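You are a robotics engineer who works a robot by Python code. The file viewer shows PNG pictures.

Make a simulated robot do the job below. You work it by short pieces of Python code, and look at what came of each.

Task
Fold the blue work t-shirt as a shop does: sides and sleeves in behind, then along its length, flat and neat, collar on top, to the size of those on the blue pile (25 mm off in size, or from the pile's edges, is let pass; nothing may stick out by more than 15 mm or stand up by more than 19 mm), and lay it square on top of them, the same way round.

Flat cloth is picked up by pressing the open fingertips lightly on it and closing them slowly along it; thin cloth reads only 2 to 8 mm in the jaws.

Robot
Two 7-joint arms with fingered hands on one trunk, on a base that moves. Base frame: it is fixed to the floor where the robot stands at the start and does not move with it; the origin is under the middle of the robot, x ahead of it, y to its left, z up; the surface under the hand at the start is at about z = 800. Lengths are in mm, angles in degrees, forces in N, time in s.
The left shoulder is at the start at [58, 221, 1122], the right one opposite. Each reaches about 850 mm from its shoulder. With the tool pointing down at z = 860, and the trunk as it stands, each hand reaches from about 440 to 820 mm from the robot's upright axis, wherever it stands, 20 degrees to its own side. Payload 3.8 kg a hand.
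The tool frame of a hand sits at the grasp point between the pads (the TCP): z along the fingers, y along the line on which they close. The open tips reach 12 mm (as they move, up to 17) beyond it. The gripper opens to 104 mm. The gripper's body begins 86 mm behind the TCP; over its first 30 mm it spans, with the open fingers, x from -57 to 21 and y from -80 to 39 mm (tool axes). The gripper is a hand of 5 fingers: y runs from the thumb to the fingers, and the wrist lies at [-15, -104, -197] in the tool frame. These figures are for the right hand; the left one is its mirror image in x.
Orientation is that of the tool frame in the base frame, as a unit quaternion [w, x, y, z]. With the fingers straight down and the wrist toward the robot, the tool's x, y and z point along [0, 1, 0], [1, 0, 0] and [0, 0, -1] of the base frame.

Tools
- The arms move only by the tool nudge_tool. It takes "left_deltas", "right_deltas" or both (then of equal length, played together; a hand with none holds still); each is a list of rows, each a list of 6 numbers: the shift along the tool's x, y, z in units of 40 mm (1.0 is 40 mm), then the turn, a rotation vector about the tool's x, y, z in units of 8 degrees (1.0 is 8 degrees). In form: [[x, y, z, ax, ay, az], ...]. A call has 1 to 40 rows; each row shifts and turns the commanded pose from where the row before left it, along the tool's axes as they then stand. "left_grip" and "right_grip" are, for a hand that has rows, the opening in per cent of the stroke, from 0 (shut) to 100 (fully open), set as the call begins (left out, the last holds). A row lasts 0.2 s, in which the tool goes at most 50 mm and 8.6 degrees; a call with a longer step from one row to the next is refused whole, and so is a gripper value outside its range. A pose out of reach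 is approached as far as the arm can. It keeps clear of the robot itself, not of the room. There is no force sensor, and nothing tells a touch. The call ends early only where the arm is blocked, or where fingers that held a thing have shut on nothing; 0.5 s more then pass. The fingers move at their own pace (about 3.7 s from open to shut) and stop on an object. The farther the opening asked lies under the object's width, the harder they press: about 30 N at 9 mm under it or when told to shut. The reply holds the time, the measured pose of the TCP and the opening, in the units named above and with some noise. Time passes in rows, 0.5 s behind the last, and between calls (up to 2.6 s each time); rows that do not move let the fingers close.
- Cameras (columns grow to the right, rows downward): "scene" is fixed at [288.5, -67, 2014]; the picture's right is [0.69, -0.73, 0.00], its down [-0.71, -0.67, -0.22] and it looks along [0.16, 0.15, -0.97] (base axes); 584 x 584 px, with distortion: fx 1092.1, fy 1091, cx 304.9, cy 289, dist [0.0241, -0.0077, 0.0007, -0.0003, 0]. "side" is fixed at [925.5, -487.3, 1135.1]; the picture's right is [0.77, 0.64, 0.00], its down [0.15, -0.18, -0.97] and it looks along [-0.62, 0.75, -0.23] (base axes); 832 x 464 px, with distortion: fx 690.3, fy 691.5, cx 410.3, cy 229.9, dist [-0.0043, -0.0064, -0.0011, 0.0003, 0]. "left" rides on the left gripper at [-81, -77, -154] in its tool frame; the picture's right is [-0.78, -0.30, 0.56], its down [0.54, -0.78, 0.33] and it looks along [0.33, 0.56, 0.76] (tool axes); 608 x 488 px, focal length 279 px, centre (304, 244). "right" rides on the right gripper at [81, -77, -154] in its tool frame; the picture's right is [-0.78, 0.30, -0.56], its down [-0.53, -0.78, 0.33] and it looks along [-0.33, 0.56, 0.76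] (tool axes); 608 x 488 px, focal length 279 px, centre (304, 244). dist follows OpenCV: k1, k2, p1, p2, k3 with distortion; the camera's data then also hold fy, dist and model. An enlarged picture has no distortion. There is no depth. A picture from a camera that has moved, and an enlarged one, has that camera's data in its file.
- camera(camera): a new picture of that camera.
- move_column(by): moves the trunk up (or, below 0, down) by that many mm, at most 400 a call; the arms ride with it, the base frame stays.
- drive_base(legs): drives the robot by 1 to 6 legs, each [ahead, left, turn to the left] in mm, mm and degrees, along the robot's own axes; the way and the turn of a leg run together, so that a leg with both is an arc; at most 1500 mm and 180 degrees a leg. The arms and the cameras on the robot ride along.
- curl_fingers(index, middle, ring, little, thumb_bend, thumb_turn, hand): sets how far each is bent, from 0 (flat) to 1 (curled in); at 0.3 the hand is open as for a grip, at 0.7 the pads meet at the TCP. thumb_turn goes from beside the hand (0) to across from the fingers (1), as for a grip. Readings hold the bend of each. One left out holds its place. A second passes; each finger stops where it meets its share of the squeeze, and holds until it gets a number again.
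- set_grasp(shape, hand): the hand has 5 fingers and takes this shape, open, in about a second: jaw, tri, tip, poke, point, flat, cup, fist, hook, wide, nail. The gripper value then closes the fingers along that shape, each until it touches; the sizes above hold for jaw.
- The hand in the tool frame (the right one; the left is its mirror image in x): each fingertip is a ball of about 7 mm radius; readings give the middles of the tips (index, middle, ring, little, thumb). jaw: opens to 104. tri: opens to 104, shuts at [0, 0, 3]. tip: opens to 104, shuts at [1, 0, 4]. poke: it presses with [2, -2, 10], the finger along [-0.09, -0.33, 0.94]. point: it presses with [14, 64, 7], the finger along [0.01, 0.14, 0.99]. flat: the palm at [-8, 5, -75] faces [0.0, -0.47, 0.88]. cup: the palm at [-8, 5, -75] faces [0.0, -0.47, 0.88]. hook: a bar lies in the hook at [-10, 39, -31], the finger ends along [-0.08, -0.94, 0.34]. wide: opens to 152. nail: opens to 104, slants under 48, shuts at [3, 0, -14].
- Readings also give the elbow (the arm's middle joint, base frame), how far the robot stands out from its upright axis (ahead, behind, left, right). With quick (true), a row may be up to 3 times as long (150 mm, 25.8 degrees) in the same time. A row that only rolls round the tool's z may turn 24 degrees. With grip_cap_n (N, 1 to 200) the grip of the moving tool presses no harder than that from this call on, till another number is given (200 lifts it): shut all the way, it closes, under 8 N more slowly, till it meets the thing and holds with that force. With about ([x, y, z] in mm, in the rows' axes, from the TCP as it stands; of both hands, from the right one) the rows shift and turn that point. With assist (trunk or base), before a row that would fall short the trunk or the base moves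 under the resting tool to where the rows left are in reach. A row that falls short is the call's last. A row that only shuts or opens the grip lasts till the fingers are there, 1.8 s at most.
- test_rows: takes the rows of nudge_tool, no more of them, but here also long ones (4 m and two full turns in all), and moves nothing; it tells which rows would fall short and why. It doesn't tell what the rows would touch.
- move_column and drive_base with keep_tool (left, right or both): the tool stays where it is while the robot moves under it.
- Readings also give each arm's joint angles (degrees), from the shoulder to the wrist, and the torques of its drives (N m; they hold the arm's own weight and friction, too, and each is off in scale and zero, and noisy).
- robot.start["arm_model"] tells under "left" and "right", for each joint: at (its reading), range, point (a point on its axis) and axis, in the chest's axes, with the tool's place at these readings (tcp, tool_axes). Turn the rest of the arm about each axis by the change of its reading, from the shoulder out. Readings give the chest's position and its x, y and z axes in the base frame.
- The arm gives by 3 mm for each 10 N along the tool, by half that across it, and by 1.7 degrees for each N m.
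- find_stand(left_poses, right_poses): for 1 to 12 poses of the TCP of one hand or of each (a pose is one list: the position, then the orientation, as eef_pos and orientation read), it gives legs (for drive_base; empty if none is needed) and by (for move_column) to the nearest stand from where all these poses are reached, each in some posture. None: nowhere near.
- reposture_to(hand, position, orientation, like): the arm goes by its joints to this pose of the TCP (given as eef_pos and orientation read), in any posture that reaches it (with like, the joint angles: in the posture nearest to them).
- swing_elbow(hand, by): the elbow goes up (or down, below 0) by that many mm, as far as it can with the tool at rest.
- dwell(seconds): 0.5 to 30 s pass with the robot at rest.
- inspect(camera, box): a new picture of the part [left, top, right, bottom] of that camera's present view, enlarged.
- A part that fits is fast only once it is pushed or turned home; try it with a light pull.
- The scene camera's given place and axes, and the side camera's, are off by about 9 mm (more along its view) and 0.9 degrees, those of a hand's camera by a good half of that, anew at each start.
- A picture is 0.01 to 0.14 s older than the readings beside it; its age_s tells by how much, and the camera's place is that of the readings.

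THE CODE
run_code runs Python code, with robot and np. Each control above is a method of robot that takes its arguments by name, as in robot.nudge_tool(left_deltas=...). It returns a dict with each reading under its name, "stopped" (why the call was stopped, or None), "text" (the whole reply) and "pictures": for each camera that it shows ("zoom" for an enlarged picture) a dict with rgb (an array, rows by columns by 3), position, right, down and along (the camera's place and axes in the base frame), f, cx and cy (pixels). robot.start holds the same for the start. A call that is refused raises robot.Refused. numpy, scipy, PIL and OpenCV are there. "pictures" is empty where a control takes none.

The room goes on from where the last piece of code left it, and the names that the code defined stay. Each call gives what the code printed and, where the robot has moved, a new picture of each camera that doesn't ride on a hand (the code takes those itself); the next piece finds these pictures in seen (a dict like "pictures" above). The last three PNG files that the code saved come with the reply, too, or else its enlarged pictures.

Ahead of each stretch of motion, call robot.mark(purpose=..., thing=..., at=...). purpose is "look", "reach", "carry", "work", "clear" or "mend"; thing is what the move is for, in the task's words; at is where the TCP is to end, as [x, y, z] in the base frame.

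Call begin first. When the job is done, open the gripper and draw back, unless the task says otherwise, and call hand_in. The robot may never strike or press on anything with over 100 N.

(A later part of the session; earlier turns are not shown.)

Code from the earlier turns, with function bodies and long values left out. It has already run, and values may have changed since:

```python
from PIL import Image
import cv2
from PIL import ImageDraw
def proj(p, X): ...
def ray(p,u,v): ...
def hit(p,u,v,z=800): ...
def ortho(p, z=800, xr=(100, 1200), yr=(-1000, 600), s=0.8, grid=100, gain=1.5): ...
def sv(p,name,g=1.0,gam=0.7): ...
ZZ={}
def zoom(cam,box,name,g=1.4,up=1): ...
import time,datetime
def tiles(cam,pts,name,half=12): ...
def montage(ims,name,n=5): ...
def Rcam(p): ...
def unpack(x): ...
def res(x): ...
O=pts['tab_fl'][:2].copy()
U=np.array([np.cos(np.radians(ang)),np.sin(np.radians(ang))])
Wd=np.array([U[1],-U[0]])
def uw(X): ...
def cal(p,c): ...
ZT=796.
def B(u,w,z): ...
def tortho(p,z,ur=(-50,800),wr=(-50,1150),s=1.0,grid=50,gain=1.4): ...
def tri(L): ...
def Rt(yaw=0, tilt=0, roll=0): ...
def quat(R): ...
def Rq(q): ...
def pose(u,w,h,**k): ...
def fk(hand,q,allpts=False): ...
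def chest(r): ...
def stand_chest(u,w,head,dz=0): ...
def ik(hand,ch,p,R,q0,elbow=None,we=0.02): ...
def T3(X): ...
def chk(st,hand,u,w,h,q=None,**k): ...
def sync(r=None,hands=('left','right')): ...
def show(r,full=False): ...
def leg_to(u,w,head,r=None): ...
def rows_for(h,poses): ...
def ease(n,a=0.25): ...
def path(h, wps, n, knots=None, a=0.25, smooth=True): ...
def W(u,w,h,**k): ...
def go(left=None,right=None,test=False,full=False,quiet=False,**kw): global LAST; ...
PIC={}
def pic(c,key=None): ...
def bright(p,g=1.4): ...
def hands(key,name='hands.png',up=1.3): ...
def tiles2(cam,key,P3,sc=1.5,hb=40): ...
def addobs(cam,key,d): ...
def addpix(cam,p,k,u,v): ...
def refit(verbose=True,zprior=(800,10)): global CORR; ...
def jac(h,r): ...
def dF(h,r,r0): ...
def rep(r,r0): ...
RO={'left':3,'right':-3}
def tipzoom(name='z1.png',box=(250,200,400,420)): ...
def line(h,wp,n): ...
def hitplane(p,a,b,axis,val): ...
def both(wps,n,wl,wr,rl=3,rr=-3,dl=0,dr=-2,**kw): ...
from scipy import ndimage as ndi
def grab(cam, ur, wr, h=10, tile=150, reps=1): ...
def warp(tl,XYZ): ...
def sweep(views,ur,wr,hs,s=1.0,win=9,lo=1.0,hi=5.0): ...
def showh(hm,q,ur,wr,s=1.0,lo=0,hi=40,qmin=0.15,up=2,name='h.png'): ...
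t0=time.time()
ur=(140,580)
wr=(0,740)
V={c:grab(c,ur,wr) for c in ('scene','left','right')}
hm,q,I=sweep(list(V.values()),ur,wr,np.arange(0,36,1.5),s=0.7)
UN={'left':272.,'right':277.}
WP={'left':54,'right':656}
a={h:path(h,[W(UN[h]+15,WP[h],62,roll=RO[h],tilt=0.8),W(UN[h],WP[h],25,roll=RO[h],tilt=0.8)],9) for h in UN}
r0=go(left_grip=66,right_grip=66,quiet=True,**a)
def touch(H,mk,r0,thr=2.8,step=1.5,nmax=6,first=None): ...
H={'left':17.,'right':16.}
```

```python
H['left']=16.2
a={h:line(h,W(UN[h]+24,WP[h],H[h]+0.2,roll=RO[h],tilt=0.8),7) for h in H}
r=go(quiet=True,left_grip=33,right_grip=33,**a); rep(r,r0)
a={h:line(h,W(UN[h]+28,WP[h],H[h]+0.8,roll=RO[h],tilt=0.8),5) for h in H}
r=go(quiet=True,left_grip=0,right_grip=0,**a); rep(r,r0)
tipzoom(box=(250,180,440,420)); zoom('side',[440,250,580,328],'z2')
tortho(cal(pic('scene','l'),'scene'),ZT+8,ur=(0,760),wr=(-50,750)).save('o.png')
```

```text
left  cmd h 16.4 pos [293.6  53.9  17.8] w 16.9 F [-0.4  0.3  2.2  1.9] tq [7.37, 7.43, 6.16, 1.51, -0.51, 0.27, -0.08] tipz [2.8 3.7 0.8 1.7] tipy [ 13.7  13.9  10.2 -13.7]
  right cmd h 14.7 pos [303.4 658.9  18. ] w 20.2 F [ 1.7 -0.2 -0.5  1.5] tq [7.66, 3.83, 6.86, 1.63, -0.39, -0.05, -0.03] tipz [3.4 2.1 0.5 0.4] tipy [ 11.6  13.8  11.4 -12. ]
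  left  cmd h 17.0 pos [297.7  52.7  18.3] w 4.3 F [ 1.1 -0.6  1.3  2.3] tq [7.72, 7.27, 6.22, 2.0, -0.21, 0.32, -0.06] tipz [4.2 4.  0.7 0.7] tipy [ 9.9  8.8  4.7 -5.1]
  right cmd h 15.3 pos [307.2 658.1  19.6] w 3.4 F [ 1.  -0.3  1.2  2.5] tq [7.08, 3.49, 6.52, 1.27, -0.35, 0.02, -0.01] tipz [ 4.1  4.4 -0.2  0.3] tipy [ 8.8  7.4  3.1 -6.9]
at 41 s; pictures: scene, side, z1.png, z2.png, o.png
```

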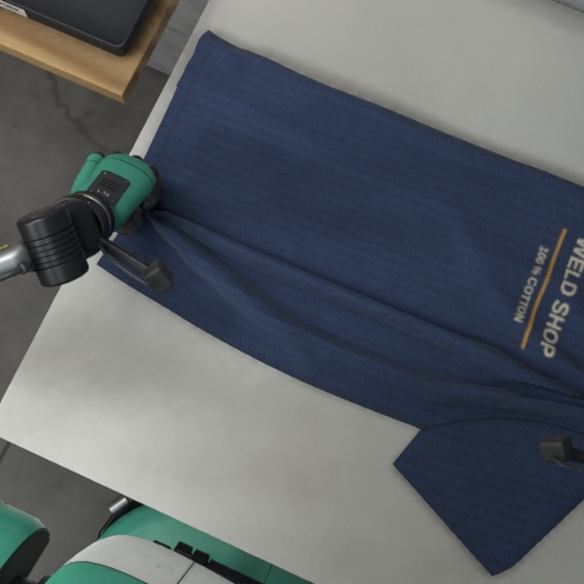

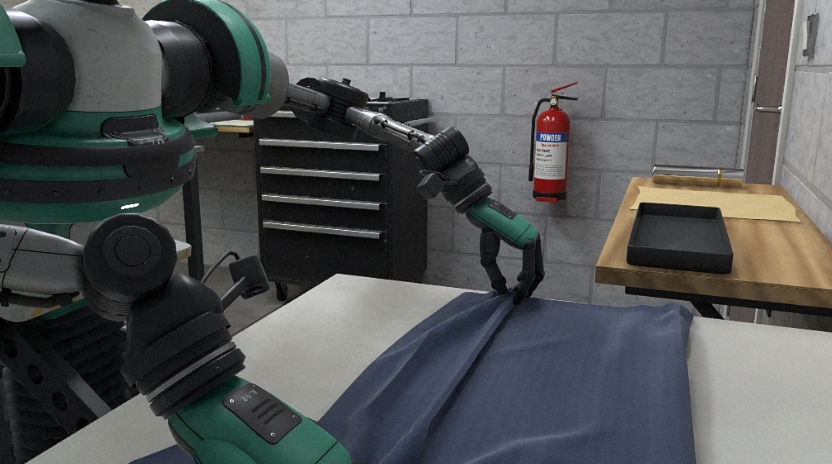

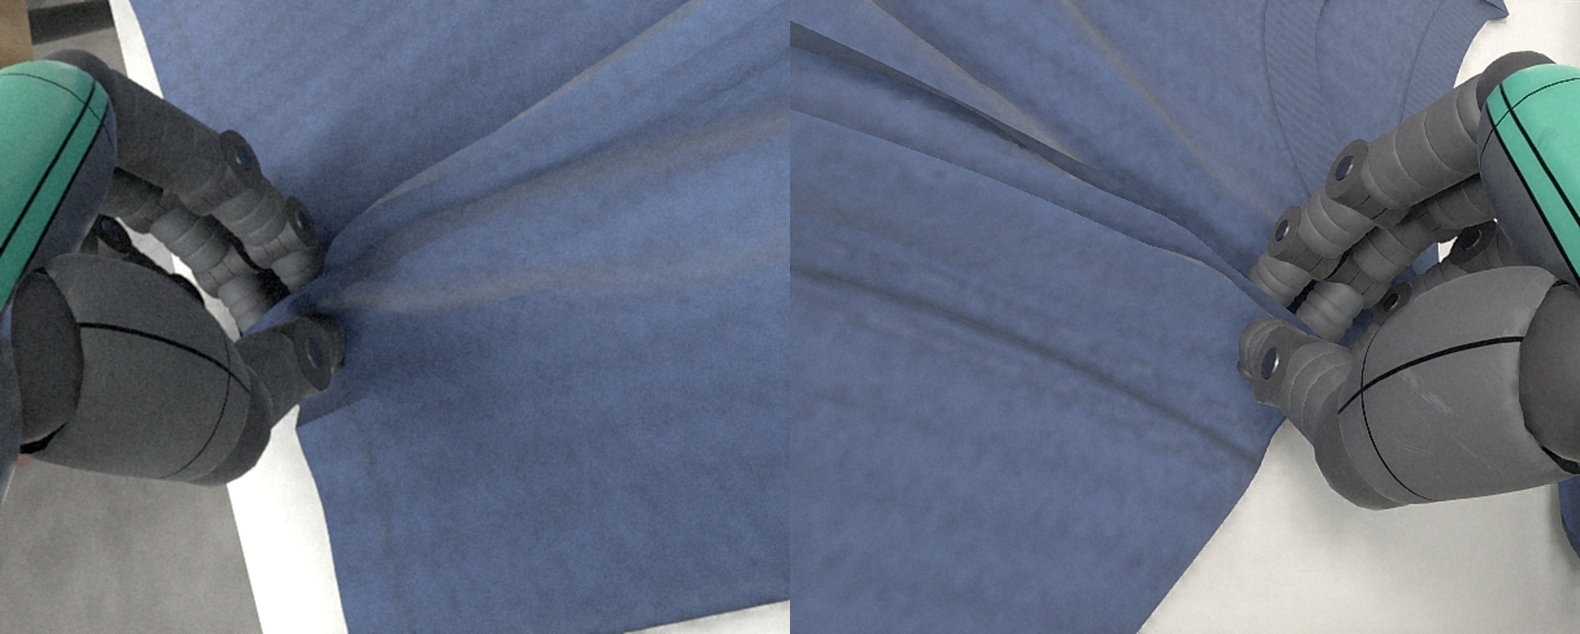

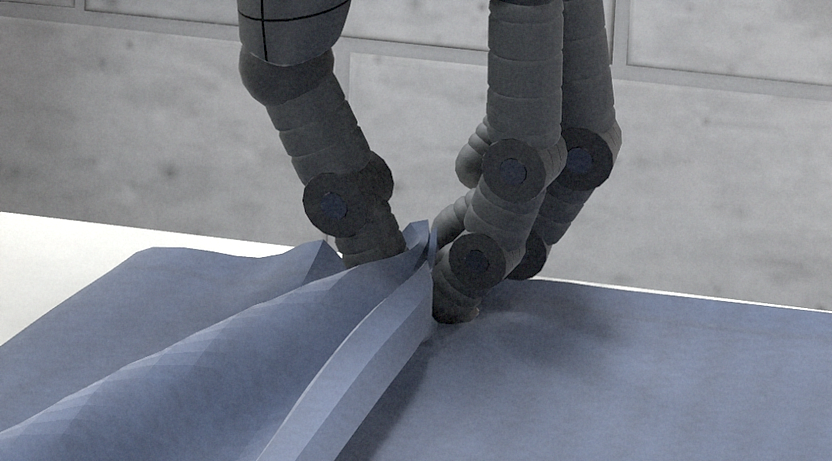

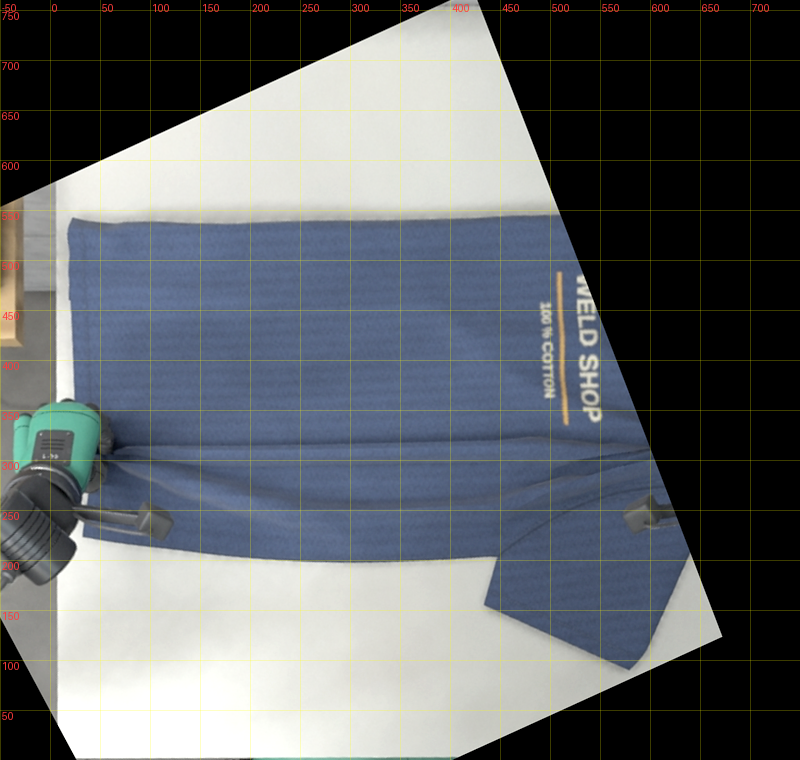

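```python
robot.mark(purpose='work',thing='blue work t-shirt, near side and sleeve',at=[float(v) for v in B(480,665,ZT+256)])
def both2(wps,n,wl,wr,dul=-6,**kw):
    wl=np.broadcast_to(wl,len(wps)); wr=np.broadcast_to(wr,len(wps))
    L=path('left',[W(u+dul,wl[i],h,roll=3,tilt=t) for i,(u,h,t) in enumerate(wps)],n,**kw)
    R=path('right',[W(u,wr[i],h-2,roll=-3,tilt=t) for i,(u,h,t) in enumerate(wps)],n,**kw)
    return L,R
L,R=both2([(326,100,0),(364,168,0),(422,222,0),(480,258,0)],16,[52,50,49,48],[662,664,665,666])
r=go(L,R)
pic('side','m'); pic('scene','m'); hands('m')
bright(PIC['m','side'],1.2).resize((1664,928),Image.LANCZOS).save('z2.png')
tortho(cal(PIC['m','scene'],'scene'),ZT+8,ur=(0,760),wr=(-50,750)).save('o.png')
```

```text
t 44.6 stopped None base [-190.8  349.9] 0.1 chest z 1127.3
left [472.8  47.5 258. ] w=2.7 elbow [101. -51. 287.] err [-1.2 -0.5  0. ] rot [ 0.2 -0.   0.1]
right [478.5 663.7 257.3] w=0.0 elbow [ 83. 773. 340.] err [-1.5 -2.3  1.3] rot [ 0.1  0.1 -0.2]
at 46 s; pictures: scene, side, hands.png, z2.png, o.png
```

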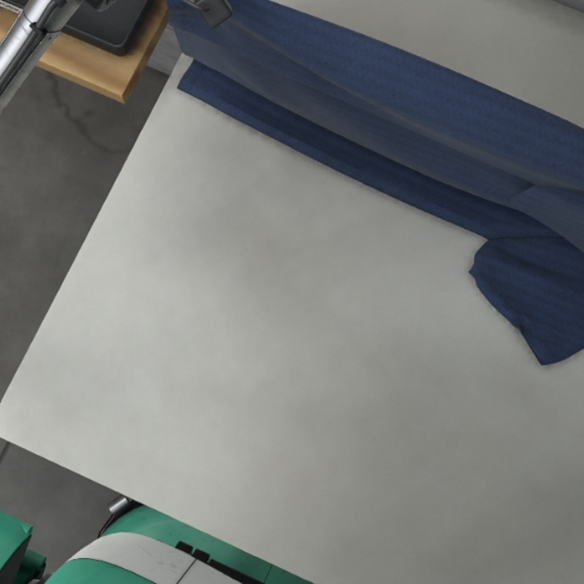

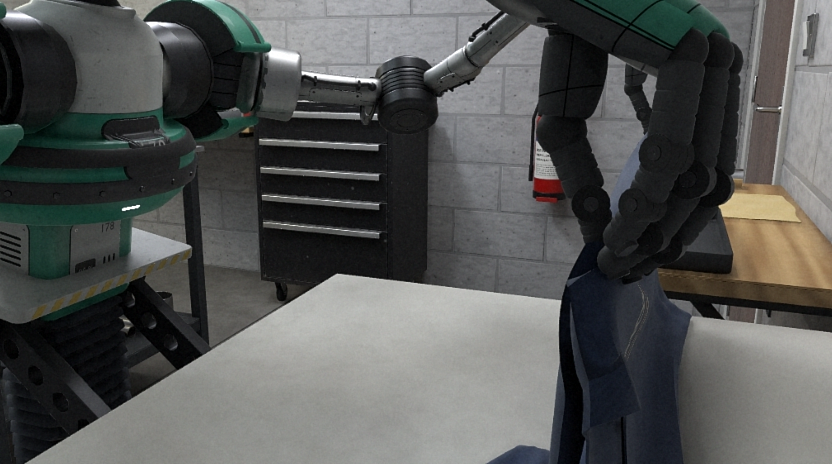

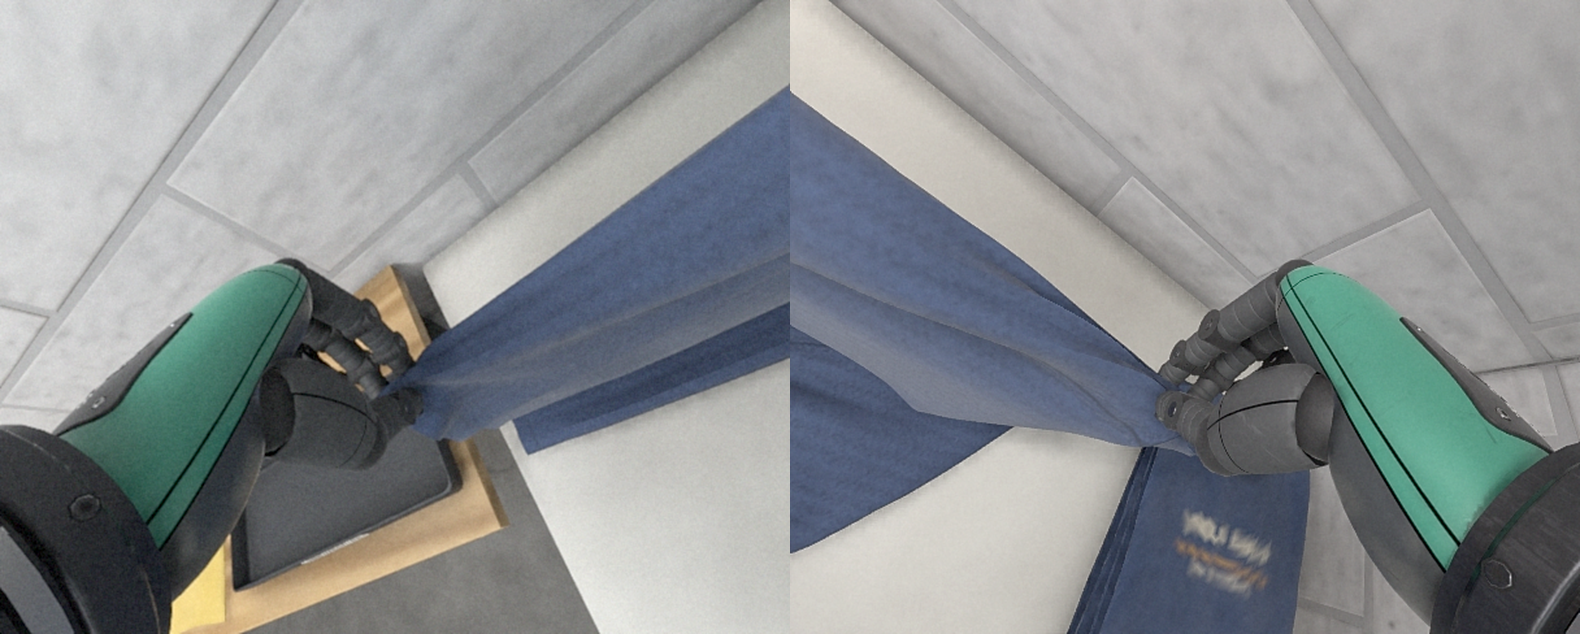

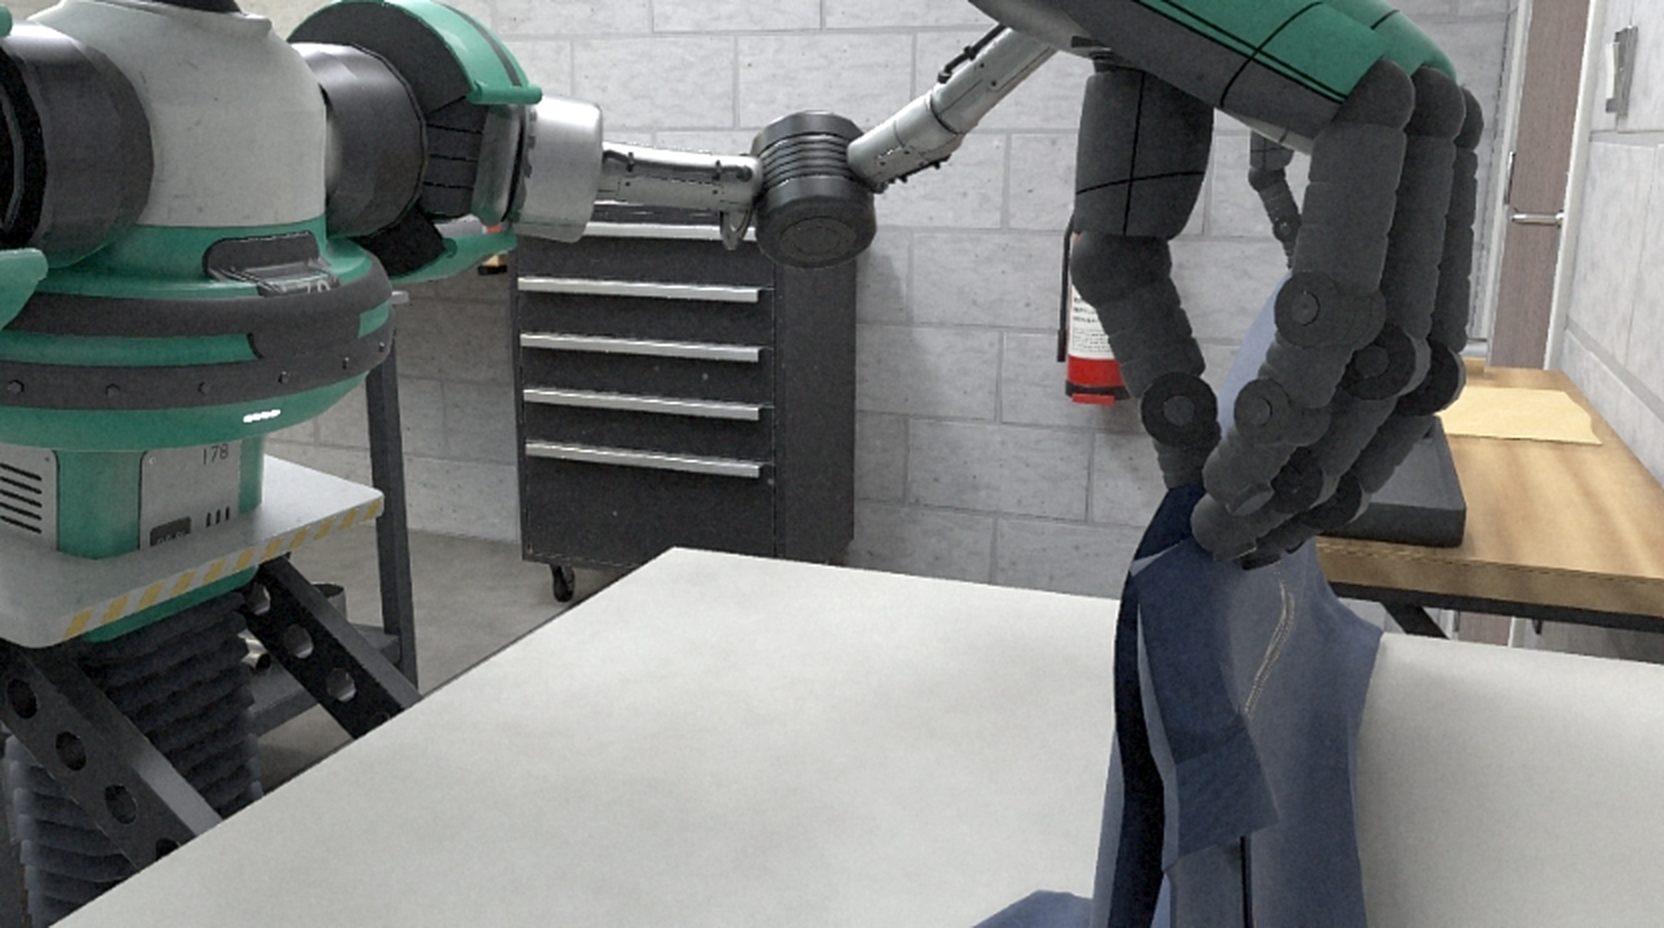

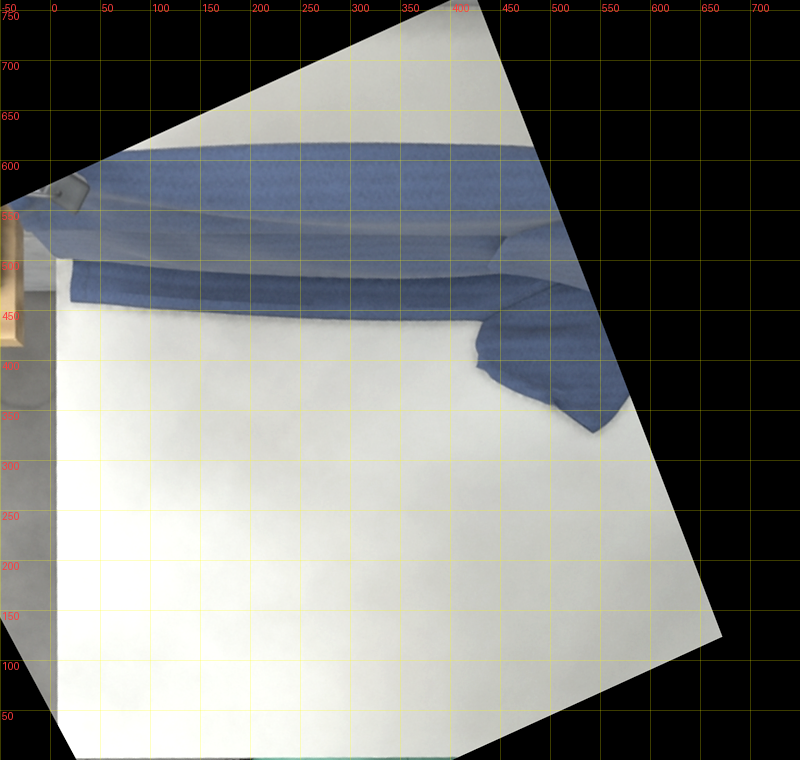

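```python
zoom('scene',[450,170,584,380],'z1',2.0,up=1.6)
zoom('right',[0,220,260,440],'z2',1.6,up=1.8)
zoom('side',[460,380,620,464],'z3',2.0,up=1.4)
```

```text
at 46 s; pictures: z1.png, z2.png, z3.png
```

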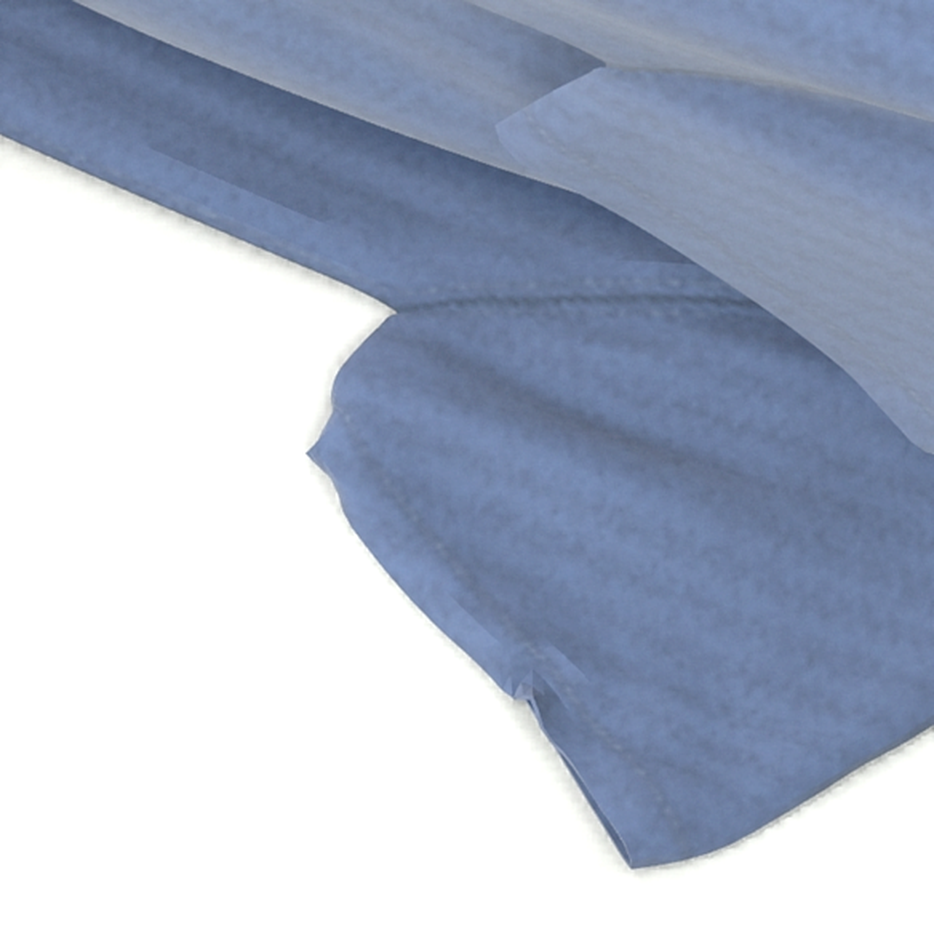

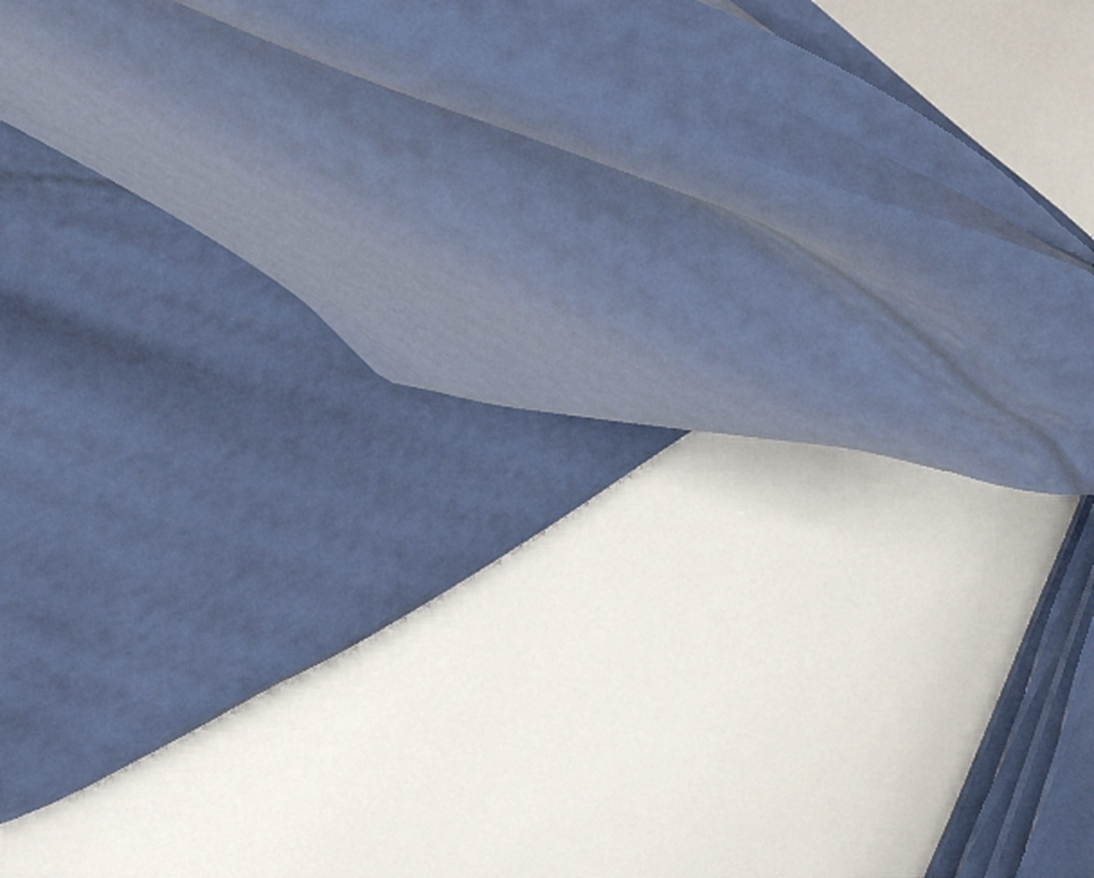

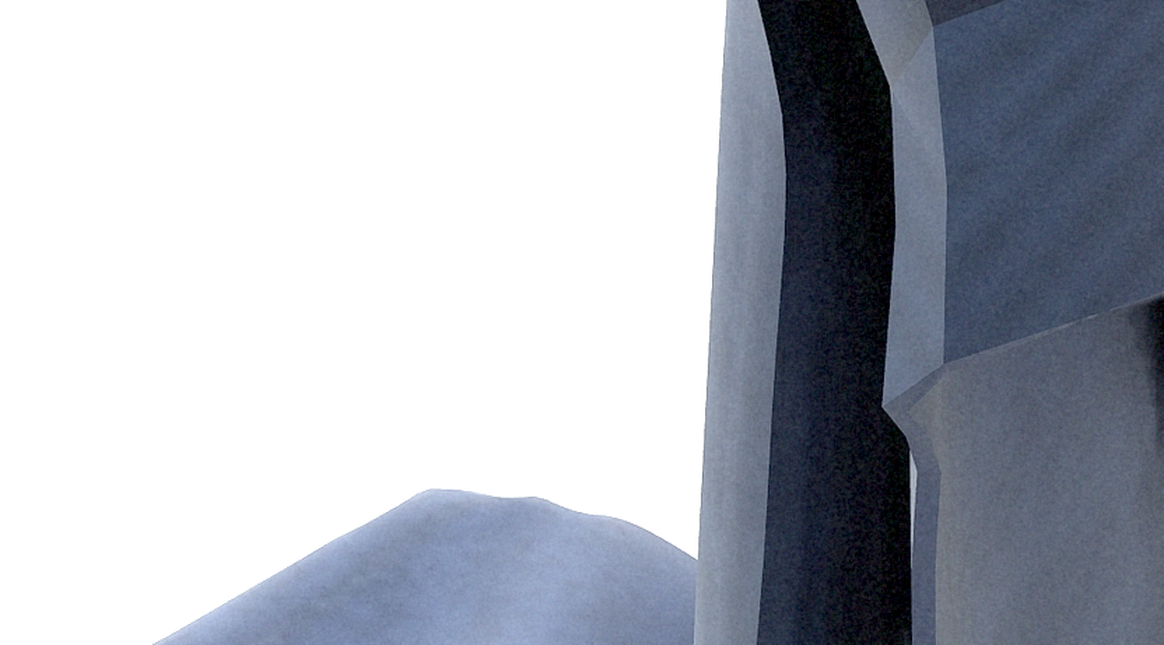

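```python
z1=cal(ZZ['z1'],'scene'); z2=cal(ZZ['z2'],'right')
X,e=tri([(z1,940/1.6,462/1.6),(z2,392/1.8,382/1.8)]); print(T3(X),e)
X,e=tri([(z1,850/1.6,378/1.6),(z2,312/1.8,305/1.8)]); print(T3(X),e)
print('near armpit',hitplane(z1,607/1.6,66/1.6,'w',441),'corner',hitplane(z1,497/1.6,127/1.6,'w',421))
for w in (550,560,570): print(hitplane(z2,392/1.8,382/1.8,'w',w))
```

```text
[442.3 567.2  59.8] [np.float64(1.65362247047062), np.float64(1.6536224704706897)]
[451.5 540.6  60.1] [np.float64(0.6236963040347823), np.float64(0.6236963040347133)]
near armpit [423.1 441.  256.9] corner [372.5 421.  331. ]
[ 524.6  550.  -721.1]
[ 473.3  560.  -228.1]
[421.9 570.  264.9]
at 46 s; pictures: none, as the robot has not moved
```

```python
robot.mark(purpose='work',thing='blue work t-shirt, near side and sleeve',at=[float(v) for v in B(545,666,ZT+243)])
L,R=both2([(545,245,0)],5,47,667)
r=go(L,R)
pic('side','n'); pic('scene','n')
z1=zoom('scene',[450,100,584,380],'z1',2.0,up=1.6)
z2=zoom('right',[0,220,300,470],'z2',1.6,up=1.8)
bright(PIC['n','side'],1.2).resize((1248,696),Image.LANCZOS).save('z3.png')
```

```text
t 47.5 stopped None base [-190.8  349.9] 0.1 chest z 1127.9
left [537.5  46.2 244.5] w=2.7 elbow [134.  -1. 311.] err [-1.5 -0.8 -0.5] rot [ 0.1 -0.3  0.1]
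right [543.6 664.6 244.2] w=0.0 elbow [126. 715. 349.] err [-1.4 -2.4  1.2] rot [ 0.1 -0.2 -0.2]
at 49 s; pictures: scene, side, z1.png, z2.png, z3.png
```

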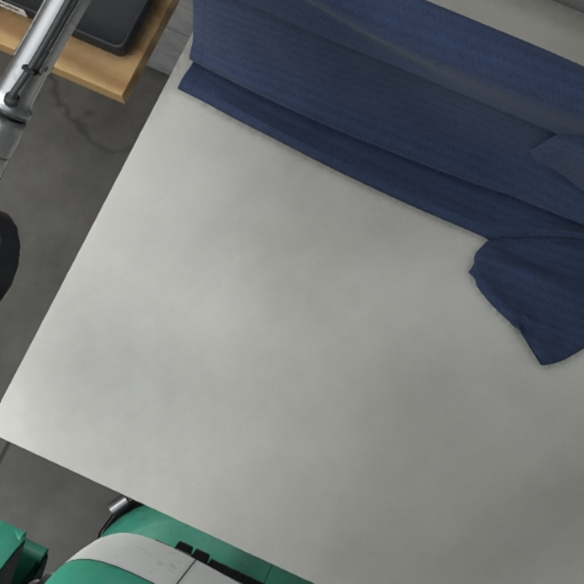

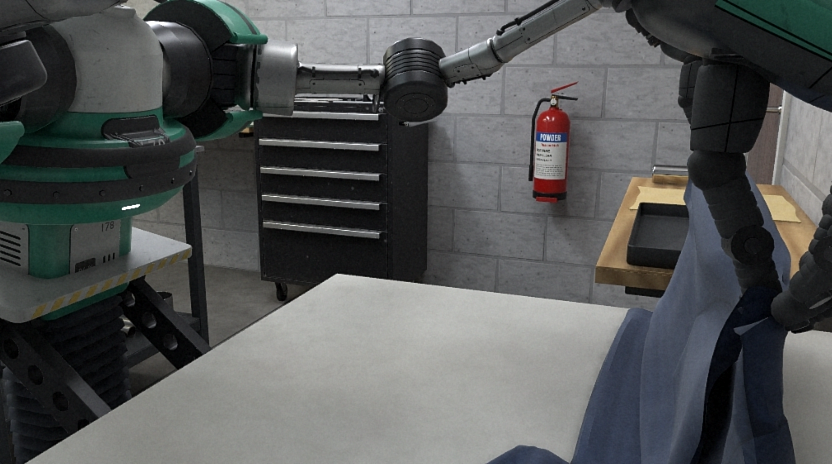

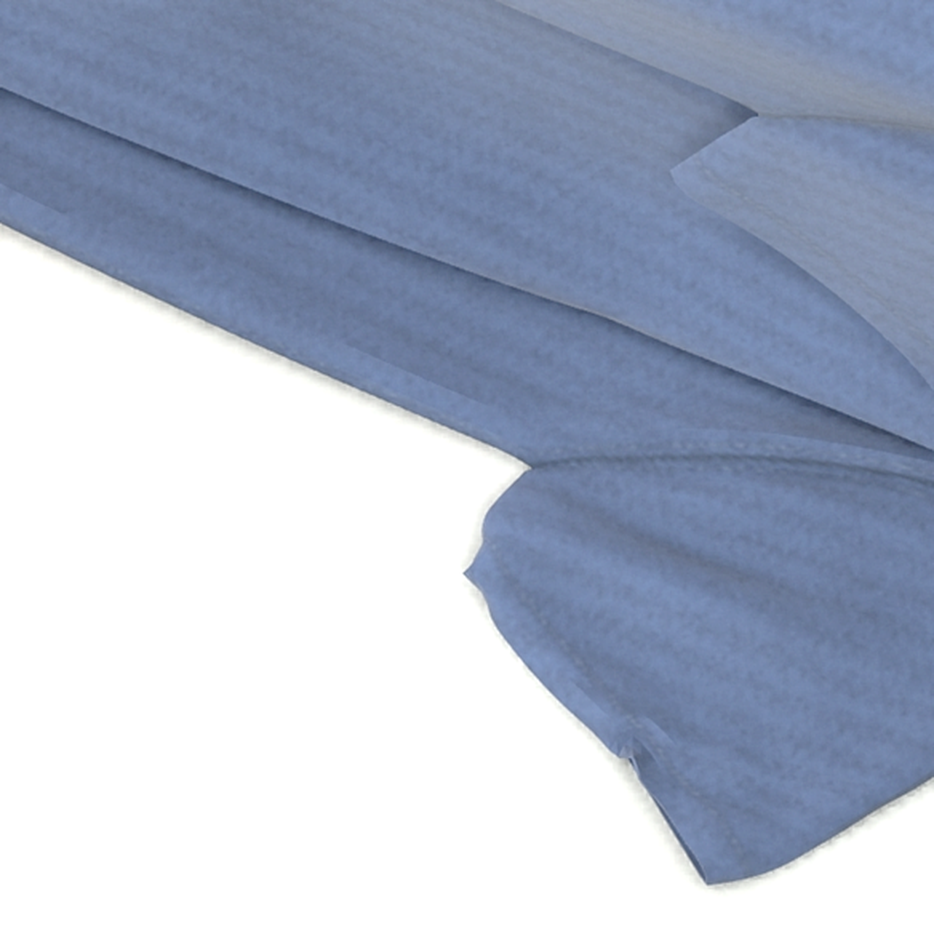

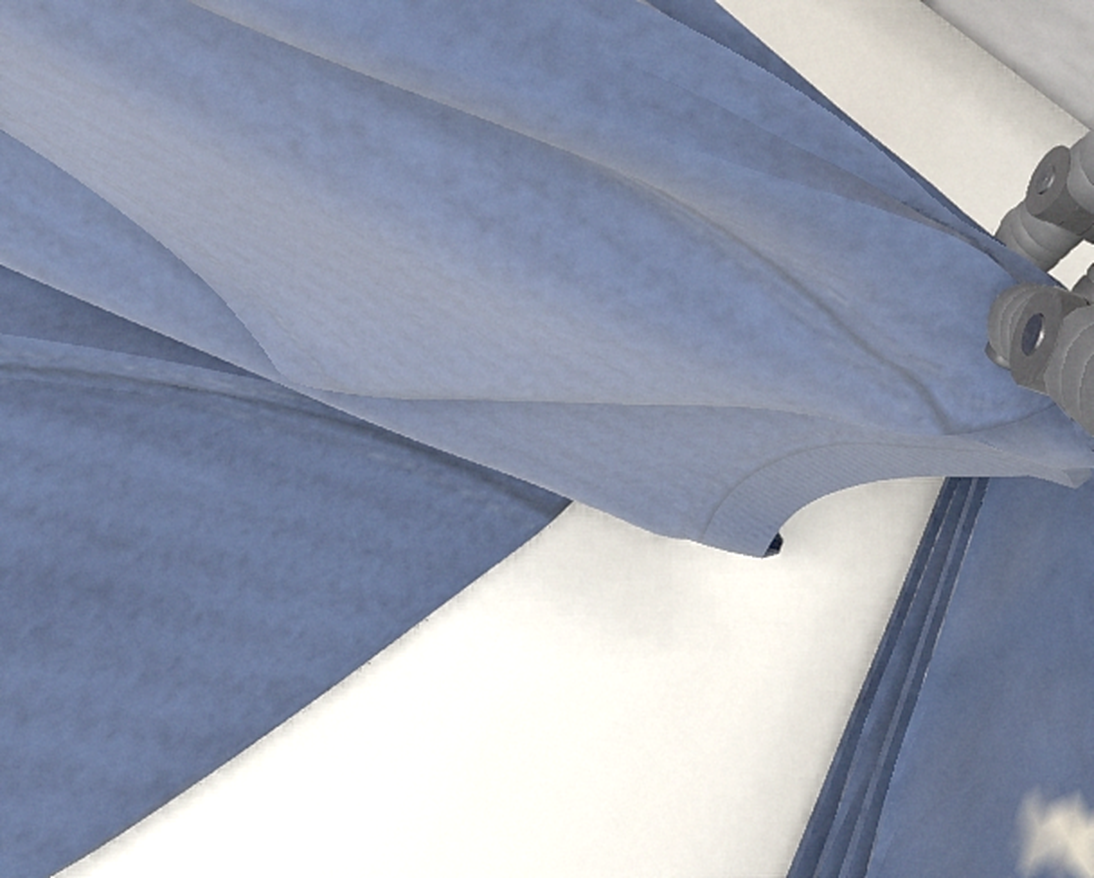

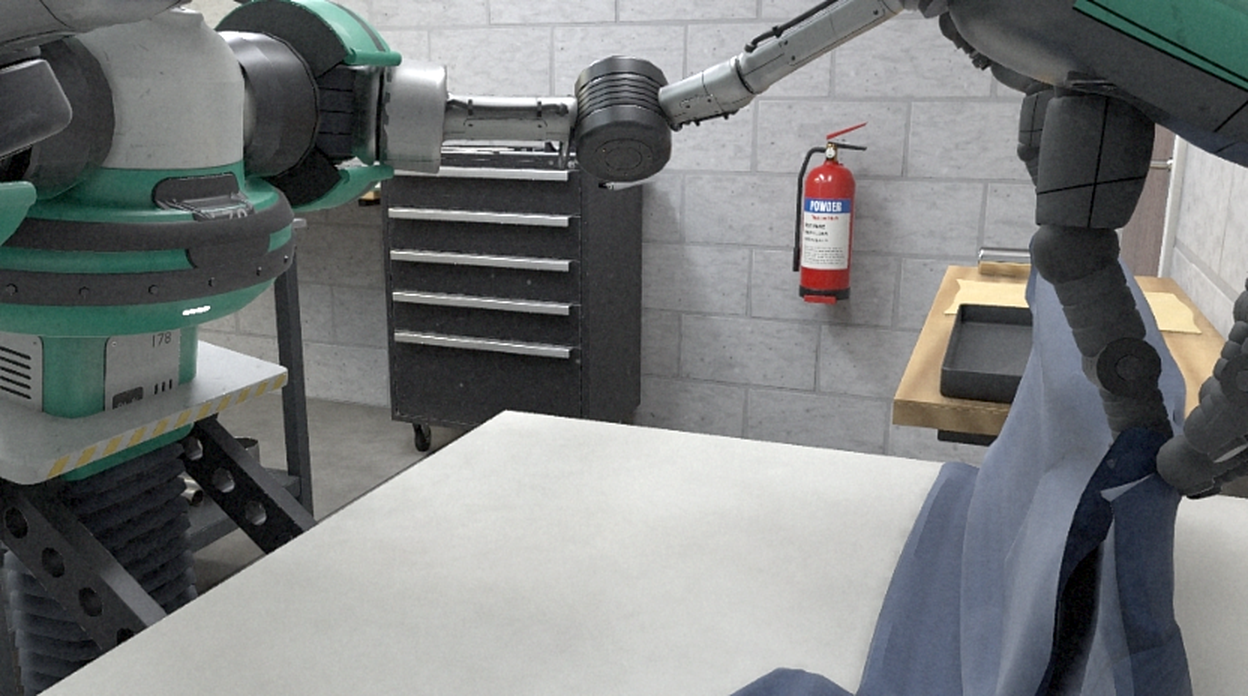

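```python
robot.mark(purpose='work',thing='blue work t-shirt, near side and sleeve',at=[float(v) for v in B(385,666,ZT+163)])
L,R=both2([(495,243,0),(452,214,2),(385,165,4)],11,47,667)
r=go(L,R)
pic('side','o'); pic('scene','o')
z1=zoom('scene',[400,180,584,440],'z1',2.0,up=1.6)
z2=zoom('right',[0,220,300,470],'z2',1.6,up=1.8)
bright(PIC['o','side'],1.2).resize((1248,696),Image.LANCZOS).save('z3.png')
```

```text
t 51.3 stopped None base [-190.8  349.9] 0.1 chest z 1128.3
left [377.5  46.6 164.5] w=2.7 elbow [  -5. -127.  252.] err [-1.5 -0.4 -0.5] rot [-0.3  0.1 -0.1]
right [383.  664.3 164.5] w=0.0 elbow [-14. 840. 311.] err [-2.  -2.7  1.5] rot [-0.2 -0.1  0.2]
at 52 s; pictures: scene, side, z1.png, z2.png, z3.png
```

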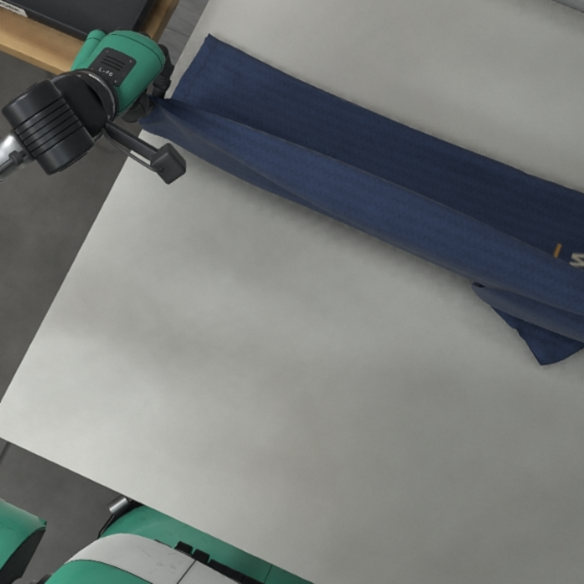

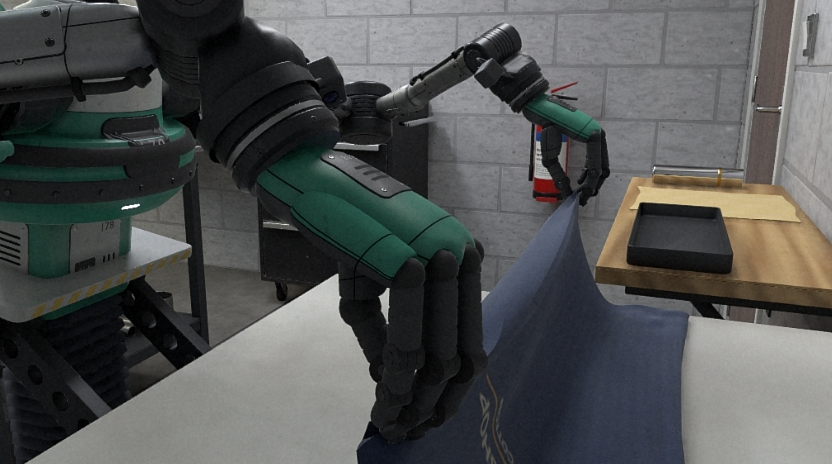

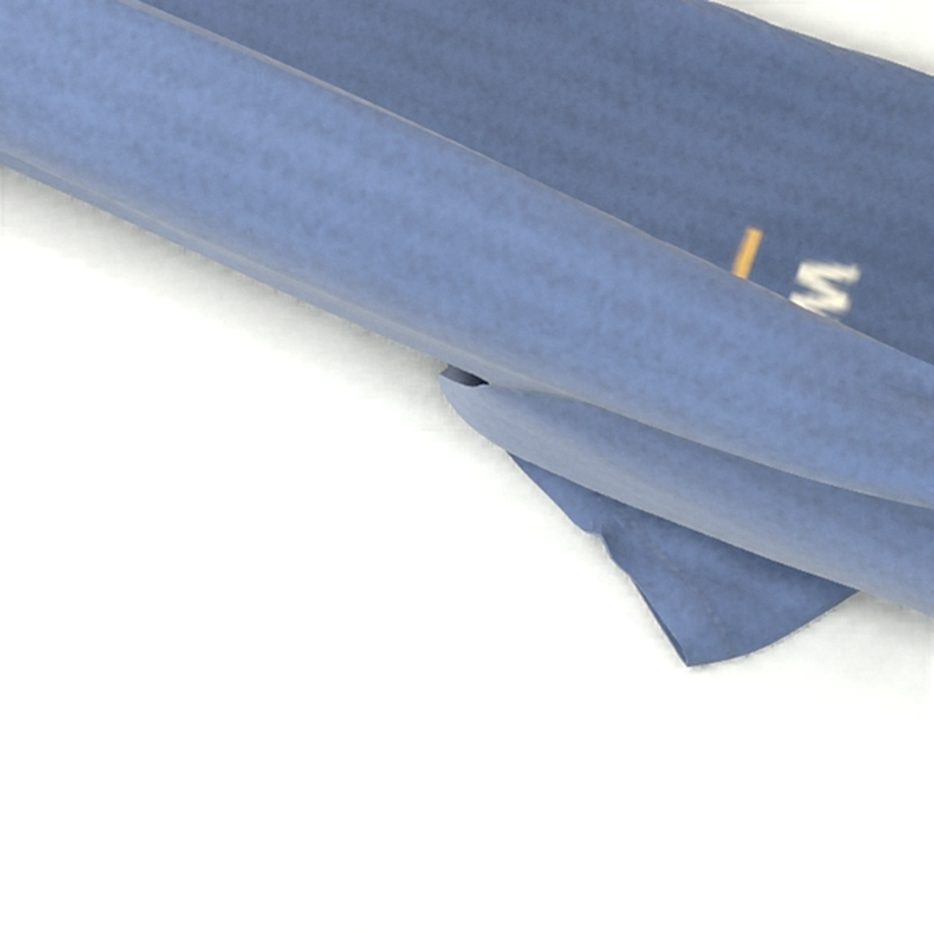

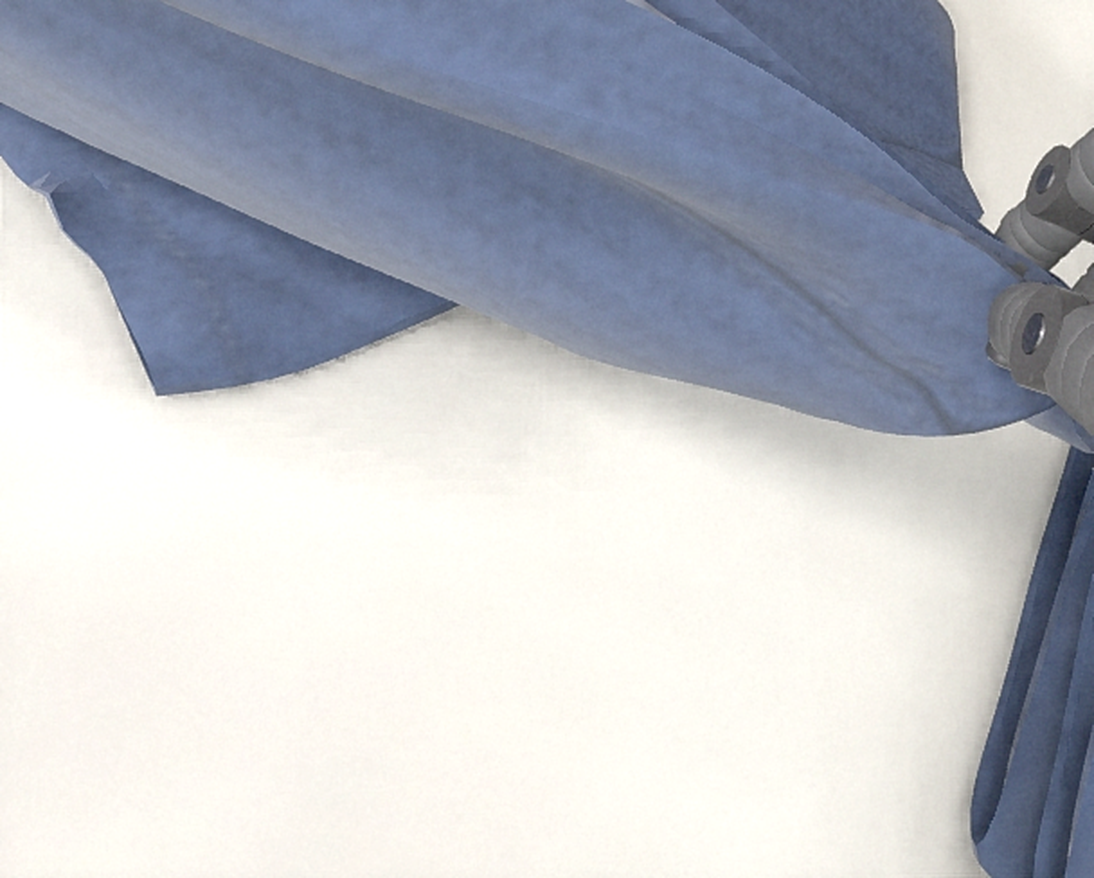

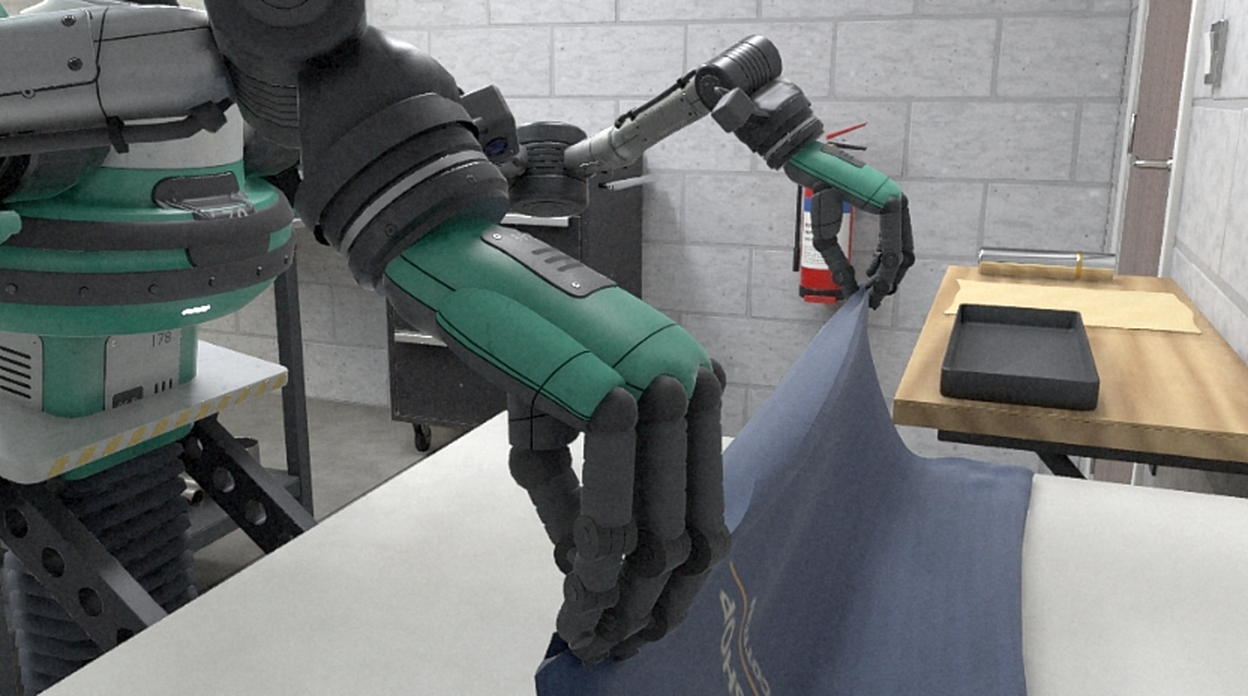

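```python
robot.mark(purpose='work',thing='blue work t-shirt, near side and sleeve',at=[float(v) for v in B(265,662,ZT+32)])
L,R=both2([(332,120,6),(288,68,8),(268,36,8)],11,[47,49,51],[667,665,662])
r=go(L,R)
pic('side','p'); pic('scene','p'); hands('p')
tortho(cal(PIC['p','scene'],'scene'),ZT+14,ur=(150,650),wr=(-50,750),s=1.6,grid=25).save('o.png')
```

```text
t 54.3 stopped None base [-190.8  349.9] 0.1 chest z 1128.3
left [260.2  50.4  35.6] w=2.0 elbow [-104. -164.  317.] err [-1.8 -0.6 -0.4] rot [0.1 0.1 0. ]
right [266.1 660.5  35.9] w=0.0 elbow [-108.  863.  319.] err [-1.9 -1.5  1.9] rot [-0.1 -0.1  0.3]
at 55 s; pictures: scene, side, hands.png, o.png
```

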